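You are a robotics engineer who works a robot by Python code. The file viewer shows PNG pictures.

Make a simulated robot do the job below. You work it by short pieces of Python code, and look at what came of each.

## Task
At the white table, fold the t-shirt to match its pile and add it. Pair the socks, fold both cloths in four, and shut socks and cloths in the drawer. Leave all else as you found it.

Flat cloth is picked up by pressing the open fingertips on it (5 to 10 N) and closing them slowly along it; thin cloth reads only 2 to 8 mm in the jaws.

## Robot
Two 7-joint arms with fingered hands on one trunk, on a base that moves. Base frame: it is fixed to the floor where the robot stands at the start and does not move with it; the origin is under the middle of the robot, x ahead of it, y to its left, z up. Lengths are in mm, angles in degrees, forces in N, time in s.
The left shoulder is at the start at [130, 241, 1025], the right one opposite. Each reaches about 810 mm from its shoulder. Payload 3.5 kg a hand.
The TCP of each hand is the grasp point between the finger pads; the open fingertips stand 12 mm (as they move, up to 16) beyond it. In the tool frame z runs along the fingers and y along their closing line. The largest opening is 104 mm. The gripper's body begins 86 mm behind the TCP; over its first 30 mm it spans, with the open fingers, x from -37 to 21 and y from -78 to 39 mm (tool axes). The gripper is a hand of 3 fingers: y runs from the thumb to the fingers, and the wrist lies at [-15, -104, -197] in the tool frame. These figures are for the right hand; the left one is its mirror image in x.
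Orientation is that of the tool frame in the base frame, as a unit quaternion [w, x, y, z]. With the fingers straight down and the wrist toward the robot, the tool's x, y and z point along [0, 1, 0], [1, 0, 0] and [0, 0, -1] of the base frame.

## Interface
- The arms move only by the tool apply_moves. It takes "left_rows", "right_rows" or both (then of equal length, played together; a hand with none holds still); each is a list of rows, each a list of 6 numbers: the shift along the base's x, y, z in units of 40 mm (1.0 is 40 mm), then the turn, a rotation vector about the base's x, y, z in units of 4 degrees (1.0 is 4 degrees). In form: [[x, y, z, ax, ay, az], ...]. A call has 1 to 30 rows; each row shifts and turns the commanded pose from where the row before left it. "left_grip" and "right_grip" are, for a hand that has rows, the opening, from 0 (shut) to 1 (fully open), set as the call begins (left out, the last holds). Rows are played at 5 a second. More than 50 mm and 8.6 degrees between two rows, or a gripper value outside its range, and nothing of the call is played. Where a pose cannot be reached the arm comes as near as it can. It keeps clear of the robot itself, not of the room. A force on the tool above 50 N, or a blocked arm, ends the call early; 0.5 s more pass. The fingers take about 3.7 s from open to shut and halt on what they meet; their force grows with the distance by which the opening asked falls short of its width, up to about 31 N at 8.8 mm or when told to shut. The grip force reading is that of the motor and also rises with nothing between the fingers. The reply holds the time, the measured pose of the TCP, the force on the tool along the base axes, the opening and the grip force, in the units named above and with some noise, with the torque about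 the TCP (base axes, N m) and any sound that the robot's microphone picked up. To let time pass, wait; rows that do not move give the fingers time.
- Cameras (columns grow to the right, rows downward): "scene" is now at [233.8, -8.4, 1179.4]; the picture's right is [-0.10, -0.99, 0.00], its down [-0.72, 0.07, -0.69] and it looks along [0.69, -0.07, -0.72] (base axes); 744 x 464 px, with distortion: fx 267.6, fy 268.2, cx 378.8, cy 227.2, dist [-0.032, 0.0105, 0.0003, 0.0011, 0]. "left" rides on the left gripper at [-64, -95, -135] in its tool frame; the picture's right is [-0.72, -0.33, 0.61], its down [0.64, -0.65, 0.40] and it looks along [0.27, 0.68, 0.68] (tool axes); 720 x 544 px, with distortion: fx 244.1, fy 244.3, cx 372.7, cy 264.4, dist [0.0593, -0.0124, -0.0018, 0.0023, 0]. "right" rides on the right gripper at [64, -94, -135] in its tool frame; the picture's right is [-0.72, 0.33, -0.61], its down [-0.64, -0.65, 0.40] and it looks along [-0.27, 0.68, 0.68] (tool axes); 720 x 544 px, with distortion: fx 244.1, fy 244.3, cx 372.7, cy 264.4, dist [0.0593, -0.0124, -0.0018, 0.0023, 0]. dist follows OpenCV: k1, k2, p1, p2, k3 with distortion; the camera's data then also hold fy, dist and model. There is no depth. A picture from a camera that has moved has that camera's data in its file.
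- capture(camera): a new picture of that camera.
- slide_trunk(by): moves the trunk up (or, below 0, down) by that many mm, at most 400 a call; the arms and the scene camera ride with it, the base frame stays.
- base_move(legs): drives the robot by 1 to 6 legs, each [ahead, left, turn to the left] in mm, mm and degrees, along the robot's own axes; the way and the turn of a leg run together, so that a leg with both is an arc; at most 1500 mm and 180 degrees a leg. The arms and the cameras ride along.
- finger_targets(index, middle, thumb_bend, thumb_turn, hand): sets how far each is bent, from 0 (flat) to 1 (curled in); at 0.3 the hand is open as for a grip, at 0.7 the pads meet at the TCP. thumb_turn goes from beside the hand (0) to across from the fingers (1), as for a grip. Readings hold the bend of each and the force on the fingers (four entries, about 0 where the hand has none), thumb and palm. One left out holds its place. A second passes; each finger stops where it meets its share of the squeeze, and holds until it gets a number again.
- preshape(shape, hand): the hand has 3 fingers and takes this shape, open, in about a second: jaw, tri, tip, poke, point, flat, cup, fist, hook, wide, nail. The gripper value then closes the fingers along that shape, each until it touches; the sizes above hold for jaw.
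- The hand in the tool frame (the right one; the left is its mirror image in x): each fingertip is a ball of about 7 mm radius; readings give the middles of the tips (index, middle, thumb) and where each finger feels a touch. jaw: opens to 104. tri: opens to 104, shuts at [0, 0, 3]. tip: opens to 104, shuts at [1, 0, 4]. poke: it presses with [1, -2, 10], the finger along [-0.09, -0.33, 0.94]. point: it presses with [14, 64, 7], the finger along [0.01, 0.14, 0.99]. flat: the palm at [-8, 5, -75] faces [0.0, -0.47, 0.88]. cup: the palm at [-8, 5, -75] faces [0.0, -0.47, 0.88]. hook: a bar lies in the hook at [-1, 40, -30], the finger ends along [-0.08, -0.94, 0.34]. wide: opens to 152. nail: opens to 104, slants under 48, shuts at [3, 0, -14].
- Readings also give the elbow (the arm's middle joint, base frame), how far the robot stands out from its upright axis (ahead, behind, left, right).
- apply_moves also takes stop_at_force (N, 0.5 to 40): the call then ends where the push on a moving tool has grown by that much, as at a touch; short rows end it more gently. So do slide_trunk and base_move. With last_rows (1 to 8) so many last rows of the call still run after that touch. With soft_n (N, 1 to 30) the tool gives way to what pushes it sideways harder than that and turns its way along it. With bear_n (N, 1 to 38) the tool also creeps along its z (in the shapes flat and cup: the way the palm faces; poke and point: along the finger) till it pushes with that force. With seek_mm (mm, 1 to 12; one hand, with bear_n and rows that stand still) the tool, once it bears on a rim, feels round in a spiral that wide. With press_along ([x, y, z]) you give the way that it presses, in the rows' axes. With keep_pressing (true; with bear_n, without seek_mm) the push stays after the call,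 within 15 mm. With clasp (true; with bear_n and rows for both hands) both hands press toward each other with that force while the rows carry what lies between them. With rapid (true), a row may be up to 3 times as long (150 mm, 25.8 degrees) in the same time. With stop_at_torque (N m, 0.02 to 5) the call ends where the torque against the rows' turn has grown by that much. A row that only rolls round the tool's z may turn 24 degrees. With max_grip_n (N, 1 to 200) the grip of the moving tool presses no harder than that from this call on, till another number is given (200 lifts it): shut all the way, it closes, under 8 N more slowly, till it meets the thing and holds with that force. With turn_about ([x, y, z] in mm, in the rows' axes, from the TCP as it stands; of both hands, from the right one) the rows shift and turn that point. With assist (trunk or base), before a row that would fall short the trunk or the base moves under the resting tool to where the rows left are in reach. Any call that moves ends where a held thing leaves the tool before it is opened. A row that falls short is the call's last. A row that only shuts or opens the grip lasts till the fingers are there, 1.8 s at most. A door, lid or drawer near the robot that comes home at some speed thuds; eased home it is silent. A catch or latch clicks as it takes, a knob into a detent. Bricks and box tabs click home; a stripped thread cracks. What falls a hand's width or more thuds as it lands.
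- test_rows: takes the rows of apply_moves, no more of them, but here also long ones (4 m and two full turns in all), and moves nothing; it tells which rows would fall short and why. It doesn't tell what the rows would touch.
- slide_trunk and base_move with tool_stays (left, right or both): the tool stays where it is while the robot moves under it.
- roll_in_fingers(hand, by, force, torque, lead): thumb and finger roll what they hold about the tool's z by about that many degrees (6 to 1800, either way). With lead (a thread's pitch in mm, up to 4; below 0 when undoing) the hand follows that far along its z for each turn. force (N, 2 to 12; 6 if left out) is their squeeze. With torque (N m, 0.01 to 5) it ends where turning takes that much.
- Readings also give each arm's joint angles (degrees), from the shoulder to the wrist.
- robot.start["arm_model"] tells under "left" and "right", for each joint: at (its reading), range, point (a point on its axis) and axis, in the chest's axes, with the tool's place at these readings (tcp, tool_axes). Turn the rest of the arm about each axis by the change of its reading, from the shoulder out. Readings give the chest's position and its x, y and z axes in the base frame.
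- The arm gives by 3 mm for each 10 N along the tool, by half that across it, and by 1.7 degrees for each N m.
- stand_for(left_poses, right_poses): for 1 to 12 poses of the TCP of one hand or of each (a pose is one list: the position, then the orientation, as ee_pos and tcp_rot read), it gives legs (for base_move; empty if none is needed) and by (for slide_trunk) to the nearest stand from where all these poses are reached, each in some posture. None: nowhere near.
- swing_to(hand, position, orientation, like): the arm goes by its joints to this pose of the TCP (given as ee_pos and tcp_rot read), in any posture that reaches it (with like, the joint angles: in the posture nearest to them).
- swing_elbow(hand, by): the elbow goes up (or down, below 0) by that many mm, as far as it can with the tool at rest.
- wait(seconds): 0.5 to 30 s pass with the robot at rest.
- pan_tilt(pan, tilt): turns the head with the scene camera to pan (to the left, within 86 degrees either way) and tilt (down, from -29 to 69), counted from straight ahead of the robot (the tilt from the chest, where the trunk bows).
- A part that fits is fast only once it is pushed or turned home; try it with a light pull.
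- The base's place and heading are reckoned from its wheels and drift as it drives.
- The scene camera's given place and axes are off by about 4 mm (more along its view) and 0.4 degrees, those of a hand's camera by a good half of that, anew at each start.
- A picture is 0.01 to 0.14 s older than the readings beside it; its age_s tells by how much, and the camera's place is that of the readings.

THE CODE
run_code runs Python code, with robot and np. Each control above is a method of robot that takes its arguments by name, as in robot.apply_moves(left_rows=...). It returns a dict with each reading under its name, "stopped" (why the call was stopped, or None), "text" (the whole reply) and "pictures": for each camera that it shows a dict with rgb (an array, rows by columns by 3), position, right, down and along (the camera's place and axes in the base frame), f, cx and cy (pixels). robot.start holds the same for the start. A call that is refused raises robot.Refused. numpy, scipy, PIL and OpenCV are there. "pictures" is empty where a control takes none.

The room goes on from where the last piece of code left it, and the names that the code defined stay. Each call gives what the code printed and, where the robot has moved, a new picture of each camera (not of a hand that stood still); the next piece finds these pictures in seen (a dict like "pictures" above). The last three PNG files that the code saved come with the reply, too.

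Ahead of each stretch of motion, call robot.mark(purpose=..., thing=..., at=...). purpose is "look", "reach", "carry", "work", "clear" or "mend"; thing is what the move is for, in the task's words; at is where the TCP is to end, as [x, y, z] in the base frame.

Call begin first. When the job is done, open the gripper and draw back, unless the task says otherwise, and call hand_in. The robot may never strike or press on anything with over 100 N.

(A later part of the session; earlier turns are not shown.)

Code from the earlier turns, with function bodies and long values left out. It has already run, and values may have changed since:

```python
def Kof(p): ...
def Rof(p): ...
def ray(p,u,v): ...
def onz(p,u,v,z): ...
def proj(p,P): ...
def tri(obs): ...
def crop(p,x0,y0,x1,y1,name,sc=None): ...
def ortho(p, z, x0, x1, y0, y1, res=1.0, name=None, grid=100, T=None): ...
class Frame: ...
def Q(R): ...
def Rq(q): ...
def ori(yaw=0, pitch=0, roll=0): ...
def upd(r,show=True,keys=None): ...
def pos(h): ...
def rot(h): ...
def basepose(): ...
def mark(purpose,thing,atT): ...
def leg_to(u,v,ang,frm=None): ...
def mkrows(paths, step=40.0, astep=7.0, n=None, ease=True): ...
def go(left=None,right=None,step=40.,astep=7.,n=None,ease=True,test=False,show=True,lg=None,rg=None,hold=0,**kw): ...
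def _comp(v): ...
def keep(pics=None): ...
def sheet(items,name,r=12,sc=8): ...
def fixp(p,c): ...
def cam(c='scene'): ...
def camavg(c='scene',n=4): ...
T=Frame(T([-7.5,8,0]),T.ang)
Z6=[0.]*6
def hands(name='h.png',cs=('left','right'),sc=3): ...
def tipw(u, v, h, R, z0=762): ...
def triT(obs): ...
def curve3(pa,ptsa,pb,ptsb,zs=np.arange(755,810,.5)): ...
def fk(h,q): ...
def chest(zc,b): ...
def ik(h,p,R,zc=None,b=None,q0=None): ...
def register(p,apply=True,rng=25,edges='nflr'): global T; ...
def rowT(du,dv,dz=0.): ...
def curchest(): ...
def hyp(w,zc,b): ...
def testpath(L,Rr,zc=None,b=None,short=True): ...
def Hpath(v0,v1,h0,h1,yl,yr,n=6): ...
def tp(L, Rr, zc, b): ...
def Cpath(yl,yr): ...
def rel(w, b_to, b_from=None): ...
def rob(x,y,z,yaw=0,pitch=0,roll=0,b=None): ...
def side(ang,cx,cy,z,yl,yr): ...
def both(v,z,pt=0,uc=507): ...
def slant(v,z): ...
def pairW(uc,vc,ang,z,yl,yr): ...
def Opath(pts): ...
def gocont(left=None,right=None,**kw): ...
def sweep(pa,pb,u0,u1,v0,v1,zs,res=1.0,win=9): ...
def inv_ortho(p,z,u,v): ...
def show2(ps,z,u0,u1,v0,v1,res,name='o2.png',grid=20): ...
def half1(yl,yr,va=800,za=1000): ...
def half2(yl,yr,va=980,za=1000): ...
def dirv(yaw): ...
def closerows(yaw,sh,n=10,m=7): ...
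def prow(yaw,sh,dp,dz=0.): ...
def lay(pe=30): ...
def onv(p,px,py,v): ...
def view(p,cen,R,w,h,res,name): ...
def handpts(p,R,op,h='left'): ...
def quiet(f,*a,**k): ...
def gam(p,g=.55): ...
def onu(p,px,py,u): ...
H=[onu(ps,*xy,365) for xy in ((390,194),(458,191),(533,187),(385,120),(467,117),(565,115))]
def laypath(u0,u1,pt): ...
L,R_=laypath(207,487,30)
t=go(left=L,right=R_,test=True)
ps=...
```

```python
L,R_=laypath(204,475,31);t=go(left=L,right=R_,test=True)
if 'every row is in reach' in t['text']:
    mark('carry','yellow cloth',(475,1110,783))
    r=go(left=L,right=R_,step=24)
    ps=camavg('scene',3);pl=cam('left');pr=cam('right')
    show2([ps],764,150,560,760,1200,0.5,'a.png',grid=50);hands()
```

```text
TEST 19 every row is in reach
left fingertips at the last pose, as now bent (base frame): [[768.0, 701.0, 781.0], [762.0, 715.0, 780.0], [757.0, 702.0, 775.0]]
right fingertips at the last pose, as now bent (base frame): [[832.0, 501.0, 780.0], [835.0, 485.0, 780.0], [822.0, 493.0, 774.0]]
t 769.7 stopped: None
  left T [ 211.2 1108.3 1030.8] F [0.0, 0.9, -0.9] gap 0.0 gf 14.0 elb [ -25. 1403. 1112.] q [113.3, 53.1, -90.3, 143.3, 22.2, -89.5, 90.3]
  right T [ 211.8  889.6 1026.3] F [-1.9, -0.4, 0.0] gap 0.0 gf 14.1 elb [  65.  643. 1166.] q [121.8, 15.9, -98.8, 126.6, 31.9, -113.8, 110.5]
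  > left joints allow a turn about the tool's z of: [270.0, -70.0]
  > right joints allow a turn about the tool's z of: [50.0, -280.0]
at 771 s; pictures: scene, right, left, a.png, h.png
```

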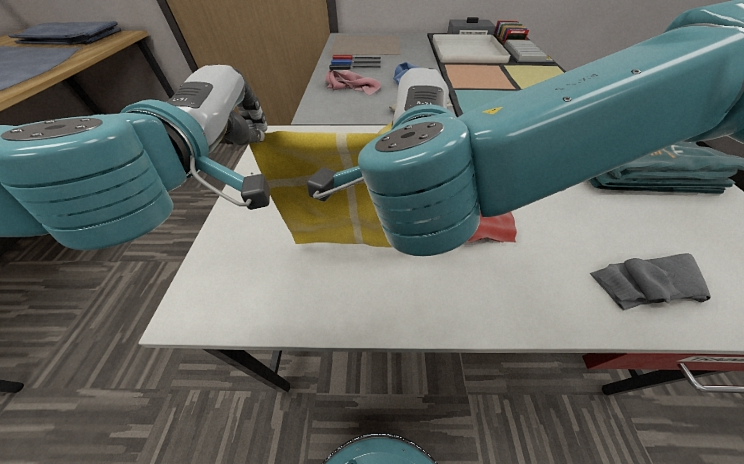

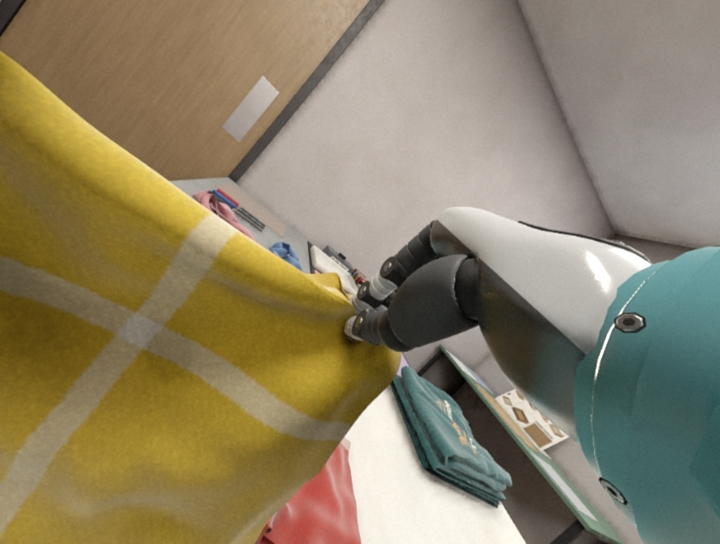

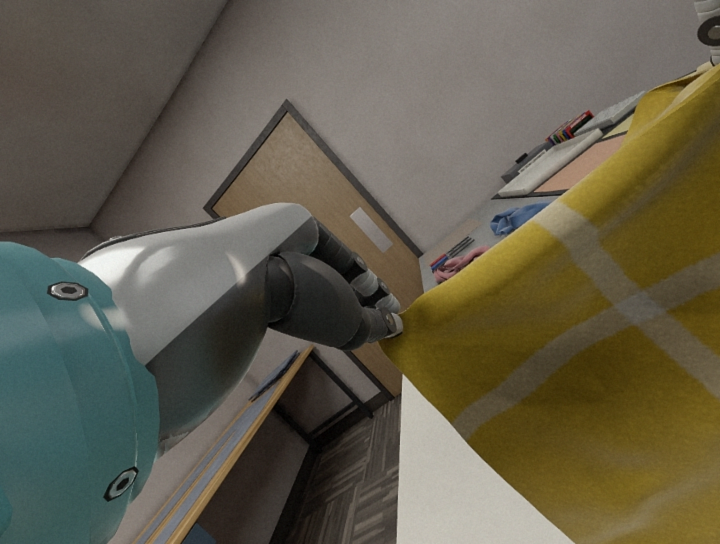

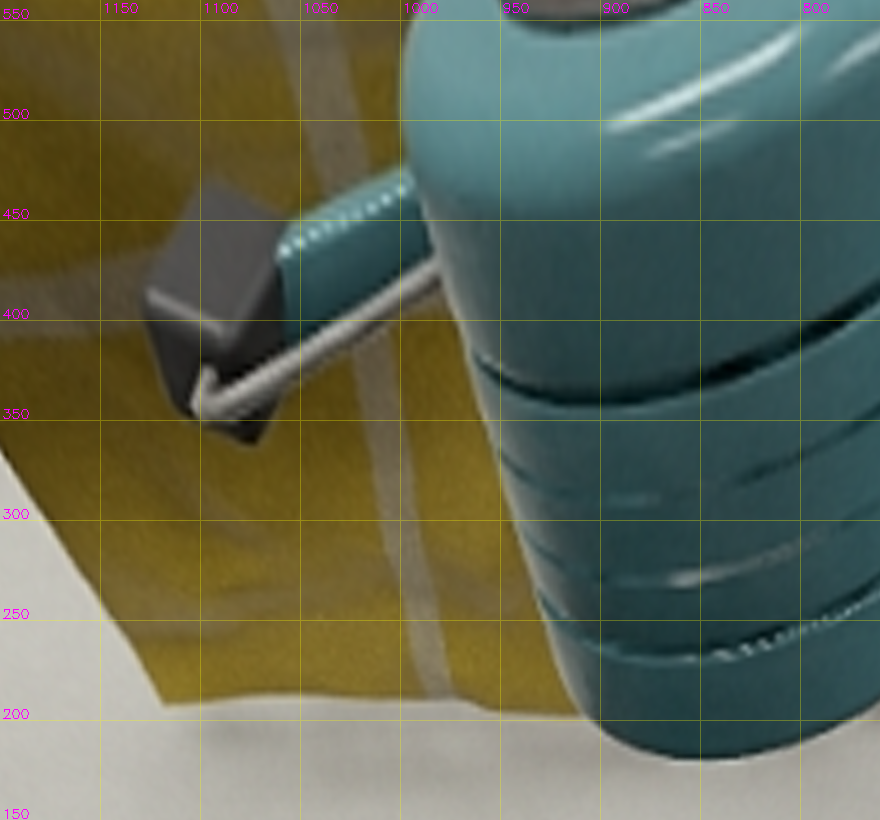

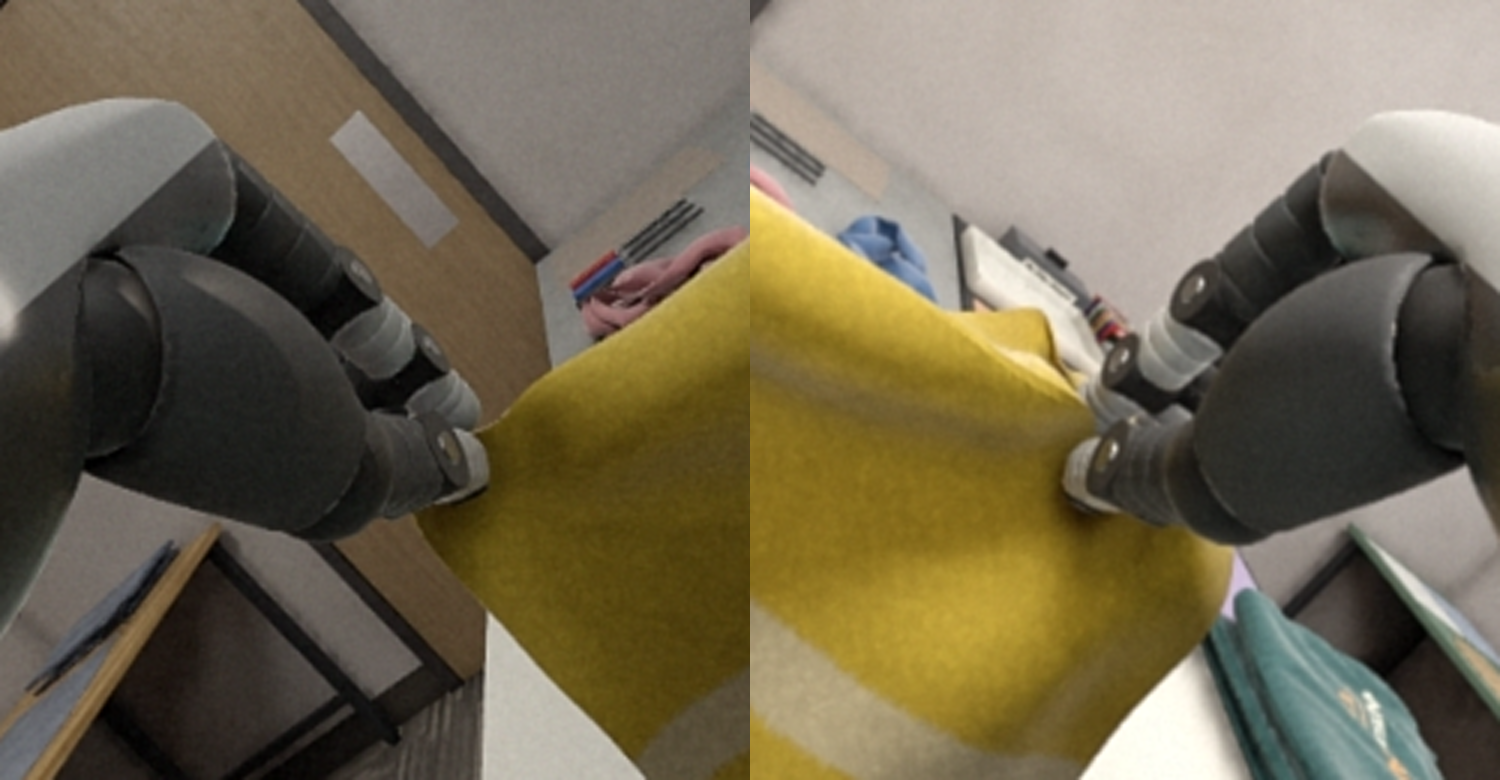

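```python
print(r['text'][:700])
L,R_=laypath(206,475,31);L=L[2:];R_=R_[2:];t=go(left=L,right=R_,test=True)
if 'every row is in reach' in t['text']:
    r=go(left=L,right=R_,step=24)
    ps=camavg('scene',3);pl=cam('left');pr=cam('right')
    show2([ps],764,150,560,760,1200,0.5,'a.png',grid=50);hands()
```

```text
time: 769.7
left_ee_pos: [510.1, 623.2, 1030.8]
left_tcp_rot: [0.203, 0.558, 0.757, 0.273]
left_force: [0.0, 0.9, -0.9]
left_torque: [-0.06, -0.14, -0.11]
left_finger_gap: 0.0
left_grasp_force: 14.0
left_shape: jaw
left_bend: [0.7, 0.71, 0.7, 1.0]
left_finger forces: [0.1, 0.0, 0.0, 0.0, 0.0, 0.0]
left_fingertips: [[-3.9, 3.7, 4.7], [10.2, 1.5, 4.4], [1.8, -8.3, 3.4]]
left_joint angles: [113.3, 53.1, -90.3, 143.3, 22.2, -89.5, 90.3]
left_elbow: [197.0, 834.0, 1112.0]
right_ee_pos: [575.7, 414.5, 1026.3]
right_tcp_rot: [0.227, 0.62, 0.705, 0.259]
right_force: [-1.9, -0.4, 0.0]
right_torque: [-0.07, -0.18, 0.0]
right_finger_gap: 0.0
right_grasp_force: 14.1
right_shape: jaw
right_bend: [0.7, 0.
TEST 12 every row is in reach
left fingertips at the last pose, as now bent (base frame): [[769.0, 700.0, 782.0], [762.0, 714.0, 781.0], [757.0, 702.0, 775.0]]
right fingertips at the last pose, as now bent (base frame): [[832.0, 502.0, 780.0], [835.0, 485.0, 780.0], [821.0, 494.0, 774.0]]
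t 775.2 stopped: None
  left T [ 475.5 1109.1  783. ] F [-0.3, 0.8, 0.5] gap 0.0 gf 14.0 elb [  56. 1252.  997.] q [88.2, 19.2, -99.2, 53.3, 5.5, -33.2, 93.8]
  right T [477.7 890.9 783.1] F [-2.0, -0.5, 0.6] gap 0.0 gf 14.2 elb [ 54. 784. 990.] q [87.2, -11.4, -105.5, 21.0, 16.7, -41.2, 95.0]
  > left joints allow a turn about the tool's z of: [50.0, -50.0]
  > right joints allow a turn about the tool's z of: [0.0, -40.0]
at 775 s; pictures: scene, right, left, a.png, h.png
```

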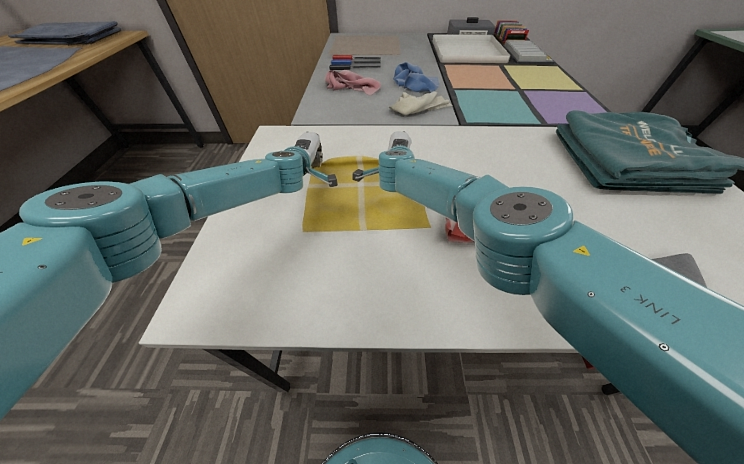

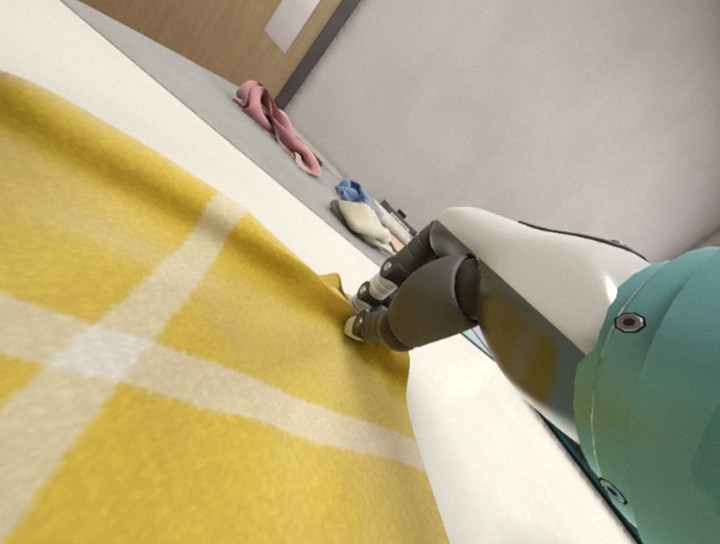

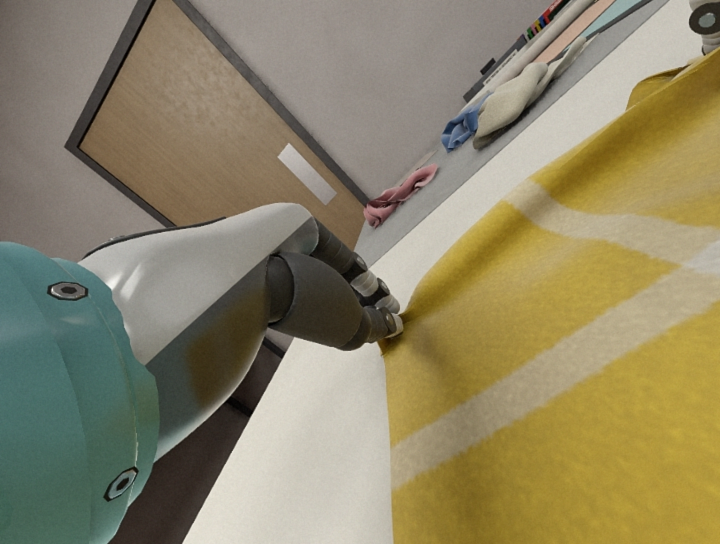

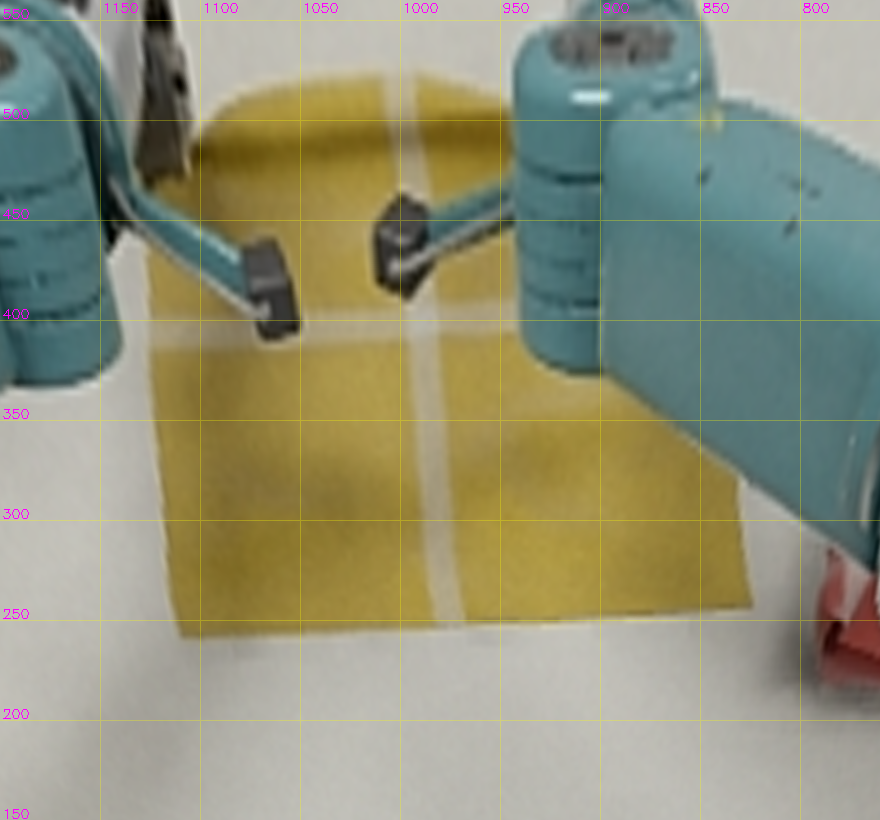

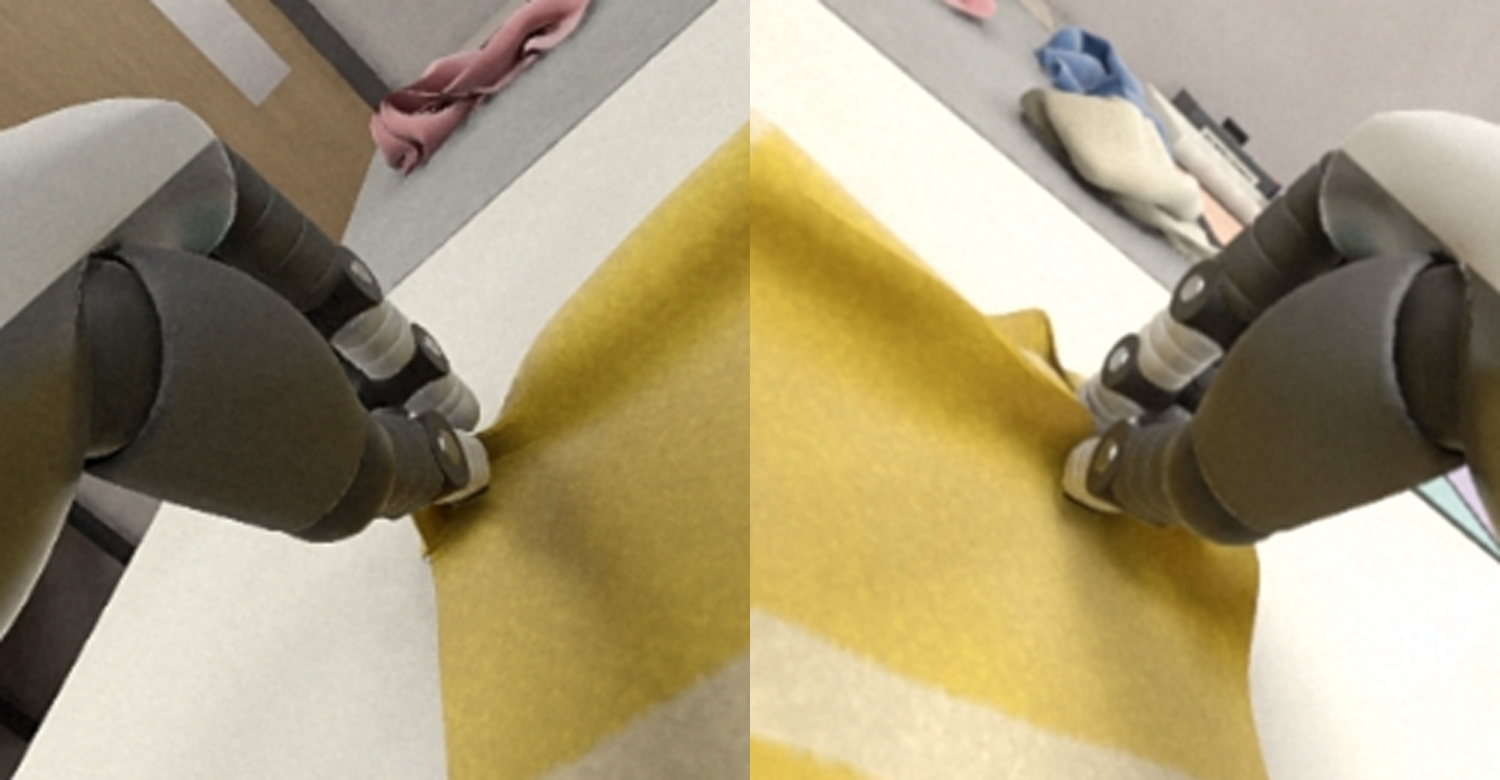

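```python
mark('carry','yellow cloth',(478,1110,776))
r=robot.base_move(legs=[[66,0,0]],tool_stays='both');upd(r,True)
register(cam('scene'));print(basepose(),pos('left'),pos('right'))
pL=pos('left');pR=pos('right')
L=[((pL[0]+8,pL[1]+2,779),ori(0,0))];R_=[((pR[0]+8,pR[1]-1,779),ori(-15,0))]
t=go(left=L,right=R_,test=True)
L2=[((pL[0]+30,pL[1]+2,772),ori(0,0))];R2=[((pR[0]+30,pR[1]-1,772),ori(-15,0))]
t=go(left=L2,right=R2,test=True)
```

```text
t 777.0 stopped: None
  left T [ 476.1 1109.7  783.3] F [0.2, 1.2, -0.6] gap 0.0 gf 13.8 elb [ 100. 1310.  998.] q [87.2, 30.9, -99.1, 79.6, 0.1, -48.2, 97.4]
  right T [479.  890.  783.4] F [-1.7, 0.3, -0.3] gap 0.0 gf 13.8 elb [ 137.  696. 1002.] q [90.4, 5.6, -106.0, 63.2, 10.3, -65.3, 104.2]
reg [-0.06 -0.12  0.06] {'n': (34, -1.0), 'f': (38, -2.2), 'l': (25, 0.0), 'r': (0, 0.0)}
[-2.64532807e+02  9.34787430e+02  5.38316077e-01] [ 476.62638739 1109.69225781  783.3       ] [479.2874579  889.98850567 783.4       ]
TEST 6 every row is in reach
left fingertips at the last pose, as now bent (base frame): [[774.0, 705.0, 775.0], [768.0, 719.0, 775.0], [762.0, 706.0, 775.0]]
right fingertips at the last pose, as now bent (base frame): [[839.0, 503.0, 775.0], [841.0, 486.0, 774.0], [826.0, 496.0, 775.0]]
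TEST 6 right hand would fall short: row 5, 6 (row 5: the arm is stretched; short by 5.0 mm and 3.0 degrees; the last pose is in reach with the trunk moved by -150.0 mm; with assist the robot looks for a place from which the rows are in reach)
left fingertips at the last pose, as now bent (base frame): [[795.0, 711.0, 768.0], [789.0, 725.0, 768.0], [783.0, 712.0, 768.0]]
right fingertips at the last pose, as now bent (base frame): [[860.0, 509.0, 768.0], [862.0, 492.0, 767.0], [847.0, 502.0, 768.0]]
at 777 s; pictures: scene
```

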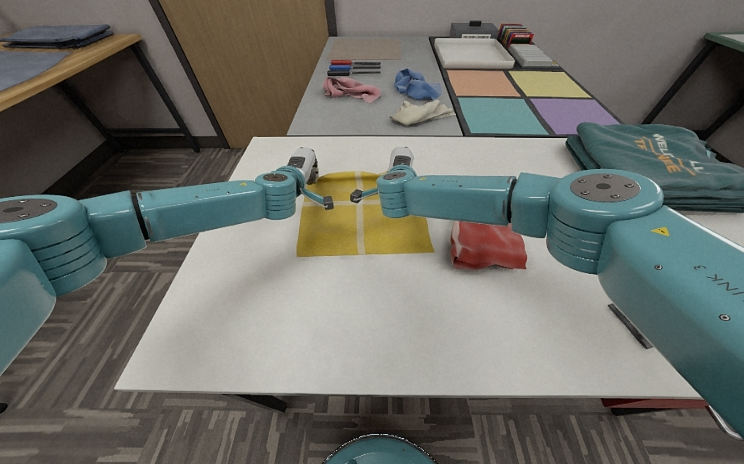

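```python
L=[((pL[0]+6,pL[1]+2,777),ori(0,0))];R_=[((pR[0]+4,pR[1]-1,777),ori(-20,0))]
t=go(left=L,right=R_,test=True)
t2=go(right=[((pR[0]+18,pR[1]-6,771),ori(-20,0))],test=True)
if 'every row is in reach' in t['text']:
    mark('work','yellow cloth',(497,1112,773))
    go(left=L,right=R_,show=False)
    r=robot.apply_moves(left_rows=[Z6]*3,right_rows=[Z6]*3,bear_n=3.5);upd(r,True)
    hands('h0.png')
    r=robot.apply_moves(left_rows=closerows(0,14,8,7),right_rows=closerows(-20,14,8,7),left_grip=0.35,right_grip=0.35);upd(r,True)
    hands()
```

```text
TEST 6 every row is in reach
left fingertips at the last pose, as now bent (base frame): [[772.0, 704.0, 773.0], [766.0, 718.0, 773.0], [760.0, 705.0, 773.0]]
right fingertips at the last pose, as now bent (base frame): [[836.0, 501.0, 773.0], [836.0, 484.0, 772.0], [822.0, 495.0, 773.0]]
TEST 6 right hand would fall short: row 6 (row 6: the arm is stretched; short by 3.0 mm and 3.0 degrees; the last pose is in reach with the trunk moved by -150.0 mm; with assist the robot looks for a place from which the rows are in reach)
right fingertips at the last pose, as now bent (base frame): [[851.0, 501.0, 767.0], [851.0, 484.0, 766.0], [837.0, 495.0, 767.0]]
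t 779.8 stopped: None
  left T [ 482.3 1111.4  776.9] F [-0.1, 0.3, 1.9] gap 0.0 gf 13.6 elb [ 133. 1247. 1040.] q [96.9, 18.1, -100.6, 50.6, 66.3, -46.3, 45.9]
  right T [481.9 888.9 776.1] F [-1.2, 1.2, 1.6] gap 0.0 gf 14.1 elb [ 122.  805. 1024.] q [92.3, -15.1, -90.0, 12.6, 51.3, -56.9, 61.2]
  > left_mean force: [-0.15, 0.25, 1.85]
  > right_mean force: [-1.14, 1.74, 1.26]
  > left joints allow a turn about the tool's z of: [30.0, -40.0]
  > right joints allow a turn about the tool's z of: [0.0, -50.0]
t 780.7 stopped: None
  left T [ 485.9 1111.6  775.1] F [-0.7, 0.4, -0.2] gap 34.6 gf 0.0 elb [ 134. 1242. 1038.] q [96.4, 17.1, -100.2, 48.1, 67.2, -45.8, 44.1]
  right T [482.  886.5 774.9] F [-1.2, 0.9, 0.9] gap 33.1 gf 0.1 elb [ 120.  808. 1024.] q [92.1, -15.8, -90.3, 10.7, 52.1, -56.2, 60.2]
  > right hand out of reach, approached as far as the arm can: row 2 (row 2: the arm is stretched; short by 4.0 mm and 0.0 degrees)
  > left joints allow a turn about the tool's z of: [20.0, -40.0]
  > right joints allow a turn about the tool's z of: [0.0, 0.0]
at 781 s; pictures: scene, right, left, h0.png, h.png
```

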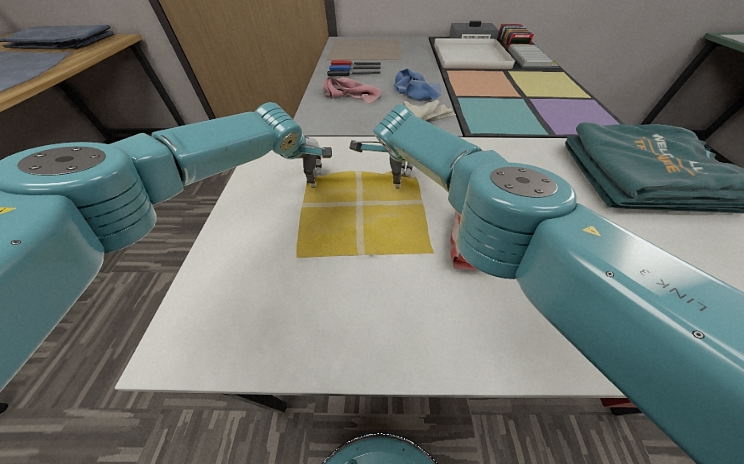

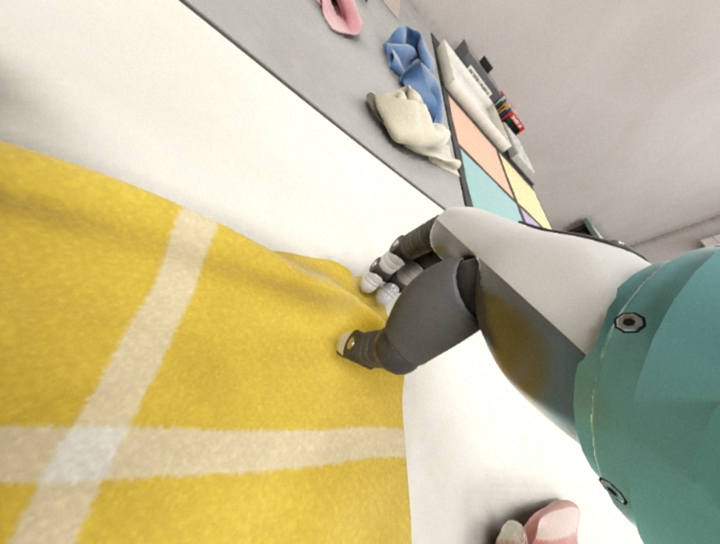

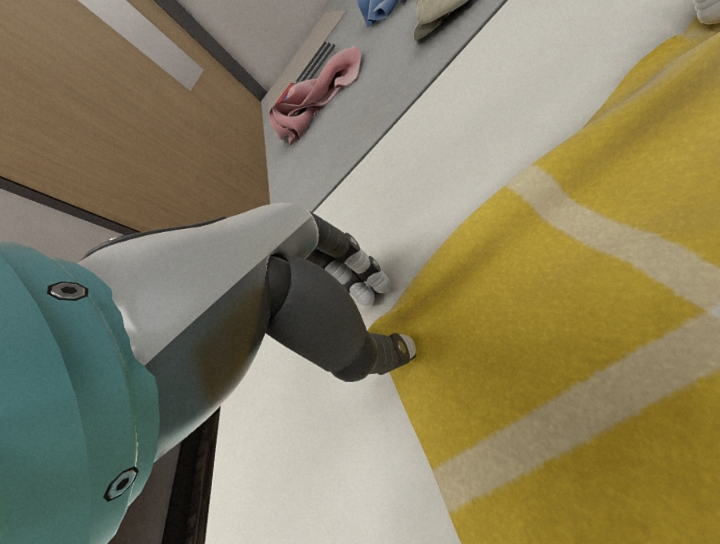

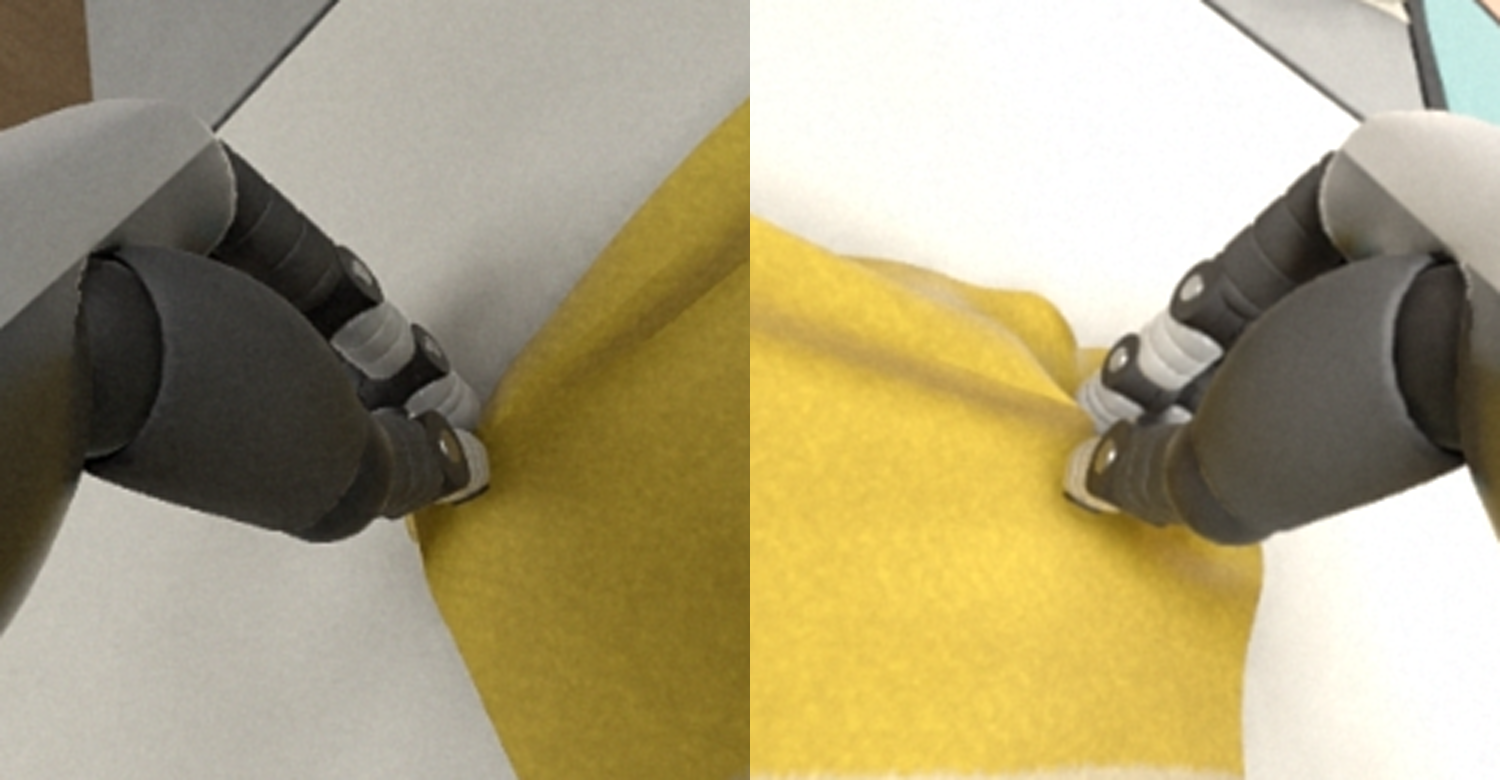

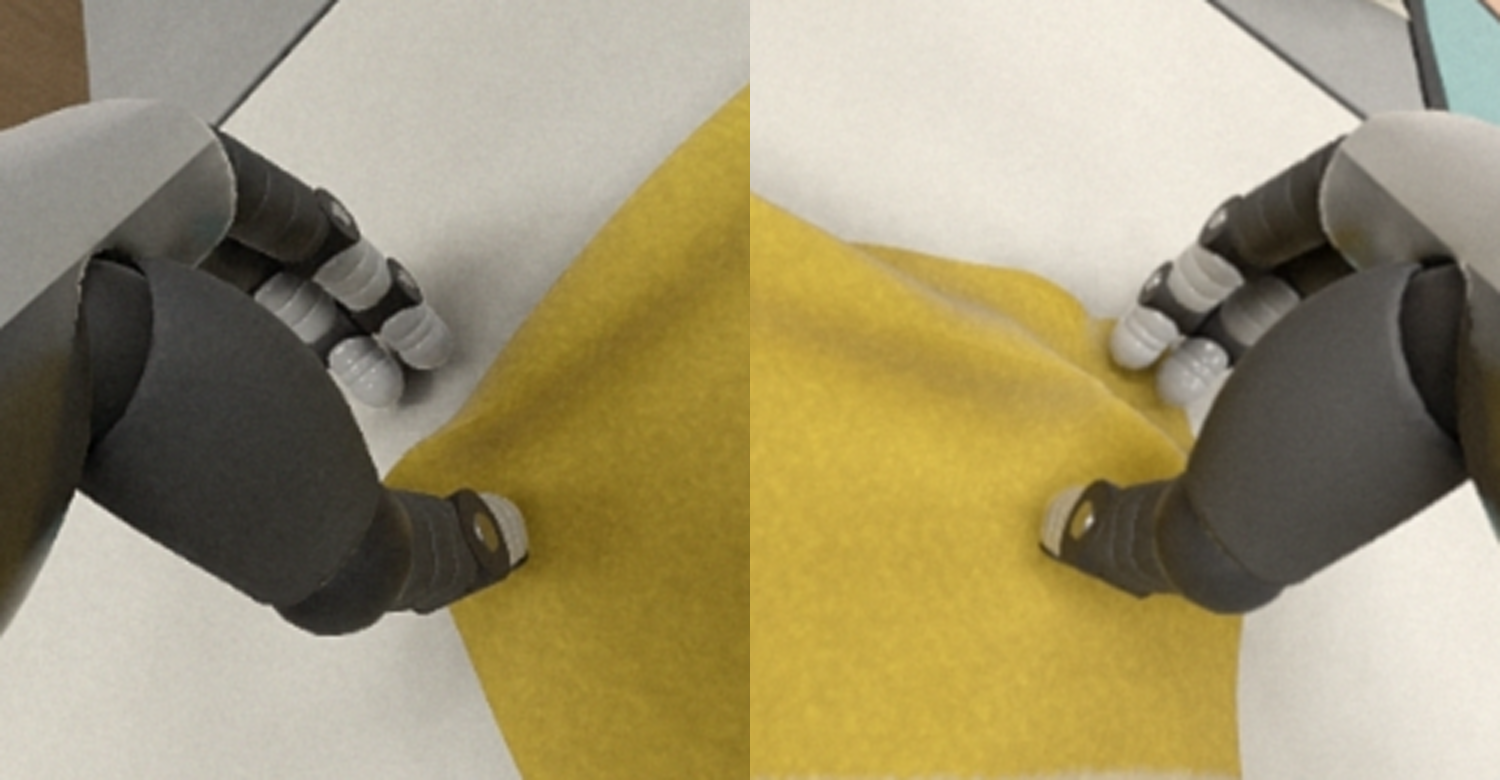

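```python
pL=pos('left');pR=pos('right')
mark('reach','yellow cloth',(395,1095,850))
r=go(left=[((pL[0]-3,pL[1],805),ori(0)),((440,1105,845),ori(0)),((400,1098,850),ori(0))],right=[((pR[0]-6,pR[1],805),ori(-18)),((440,875,845),ori(-8)),((402,862,850),ori(0))],step=25)
ps=camavg('scene',4);pl=camavg('left',2);pr=camavg('right',2)
show2([pl,pr],764,340,580,800,1160,0.5,'a.png',grid=20)
crop(ps,280,150,450,270,'b.png')
```

```text
t 782.6 stopped: None
  left T [ 399.8 1098.3  850.6] F [-0.1, 0.5, -0.2] gap 36.0 gf 0.0 elb [ 109. 1317. 1092.] q [107.1, 32.4, -101.2, 87.0, 59.8, -61.3, 65.1]
  right T [402.2 862.1 850.2] F [-0.4, 1.2, 1.2] gap 35.3 gf 0.0 elb [ 135.  620. 1053.] q [98.0, 20.6, -87.4, 80.7, 51.2, -72.4, 65.7]
  > left joints allow a turn about the tool's z of: [90.0, -90.0]
  > right joints allow a turn about the tool's z of: [70.0, -90.0]
at 783 s; pictures: scene, right, left, a.png, b.png
```

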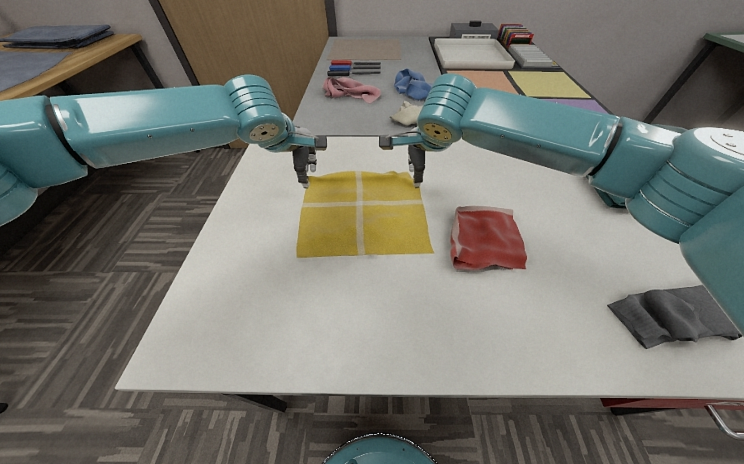

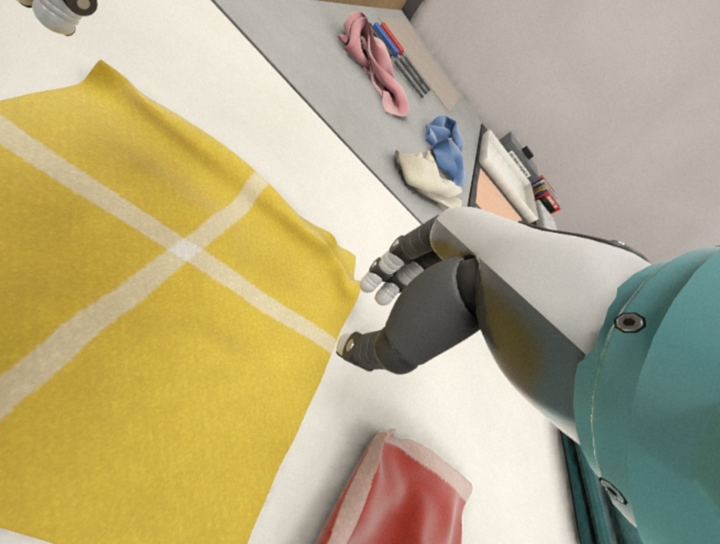

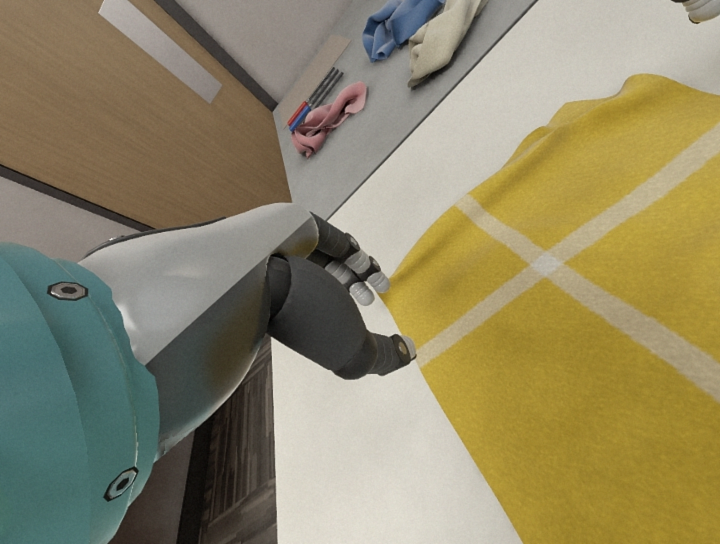

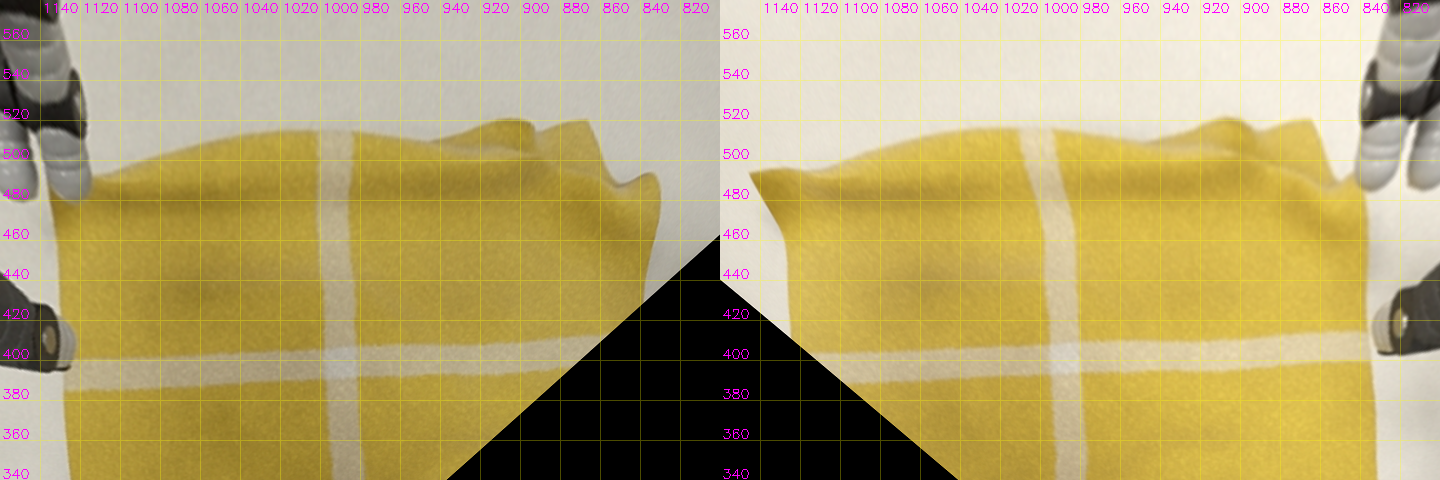

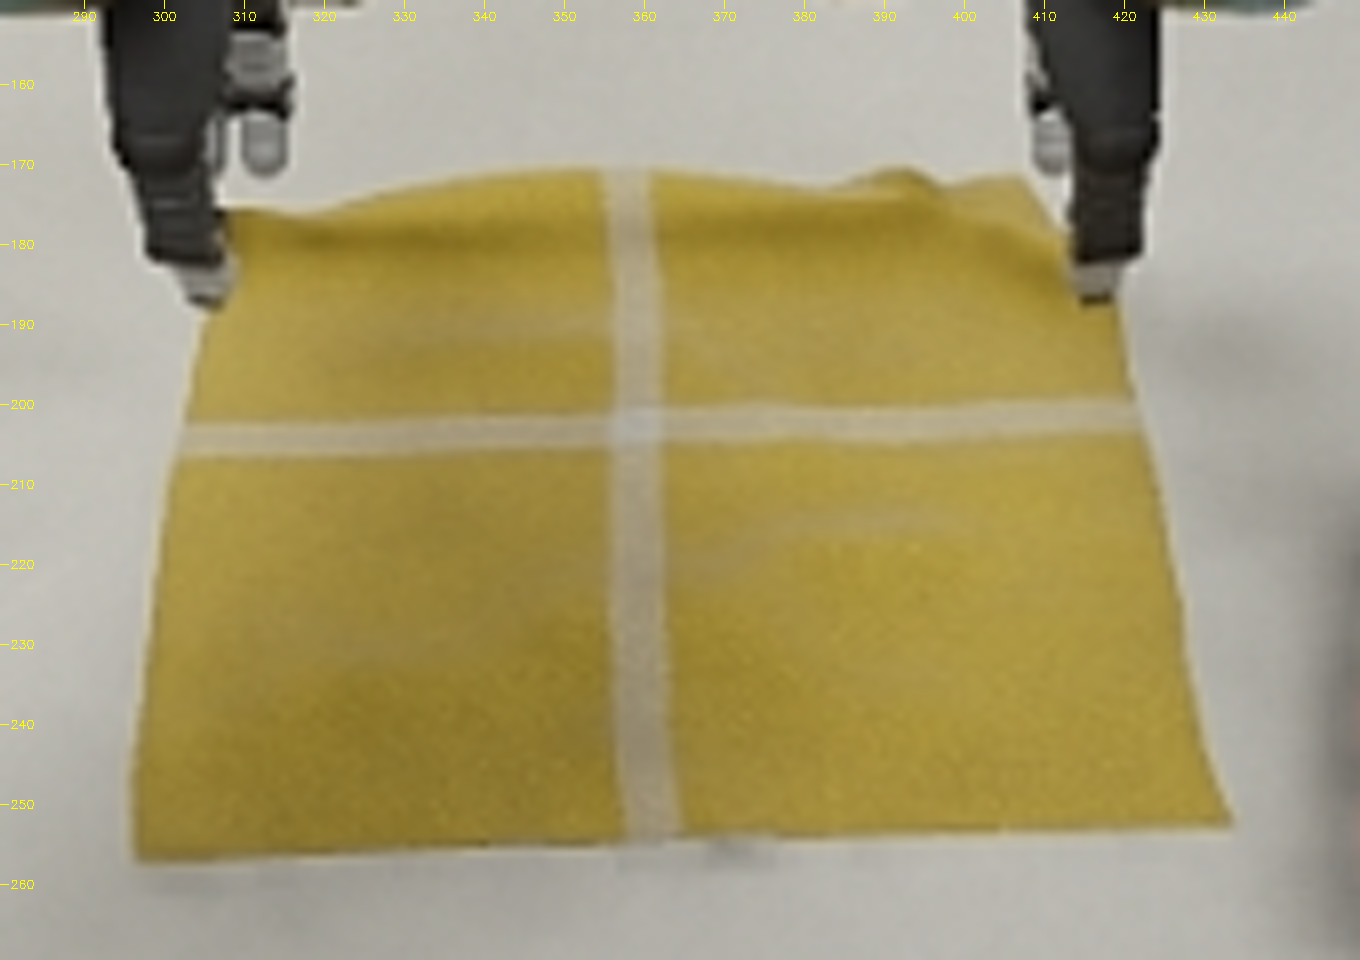

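```python
mark('mend','yellow cloth',(479,1102,775))
L=[((465,1102,822),ori(0)),((479,1102,795),ori(0)),((479,1102,775),ori(0))]
t=go(left=L,test=True)
if 'every row is in reach' in t['text']:
    r=go(left=L,step=20,lg=0.3)
    hands('h0.png')
    r=robot.apply_moves(left_rows=[Z6]*8,left_grip=0,max_grip_n=14);upd(r,True)
    print(r['left_fingertips']);hands()
```

```text
TEST 4 every row is in reach
left fingertips at the last pose, as now bent (base frame): [[793.0, 698.0, 770.0], [789.0, 715.0, 770.0], [742.0, 688.0, 771.0]]
t 784.6 stopped: None
  left T [ 479.4 1101.8  774.2] F [-0.5, 0.6, 0.0] gap 31.3 gf 0.1 elb [ 135. 1241. 1040.] q [97.2, 17.1, -101.5, 51.1, 65.7, -47.1, 47.7]
  right T [402.1 862.3 850.4] F [-0.4, 0.6, 0.7] gap 35.3 gf 0.1 elb [ 136.  620. 1052.] q [98.2, 20.7, -87.3, 80.8, 51.3, -72.6, 65.7]
  > left joints allow a turn about the tool's z of: [30.0, -40.0]
t 787.6 stopped: None
  left T [ 479.4 1101.1  775.6] F [-0.5, 0.4, 2.4] gap 0.0 gf 13.9 elb [ 135. 1241. 1041.] q [97.3, 17.1, -101.4, 51.2, 65.7, -47.1, 47.7]
  right T [402.  862.1 850.2] F [-0.3, 0.2, 0.3] gap 35.3 gf 0.0 elb [ 136.  620. 1052.] q [98.1, 20.6, -87.4, 80.8, 51.3, -72.6, 65.7]
  > left_mean force: [-0.47, 0.36, 1.02]
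  > right_mean force: [-0.27, 0.33, 0.36]
  > left joints allow a turn about the tool's z of: [30.0, -40.0]
[[-1.6, 3.7, 4.3], [10.0, -0.7, 3.5], [0.6, -9.6, 3.8]]
at 788 s; pictures: scene, left, h0.png, h.png
```

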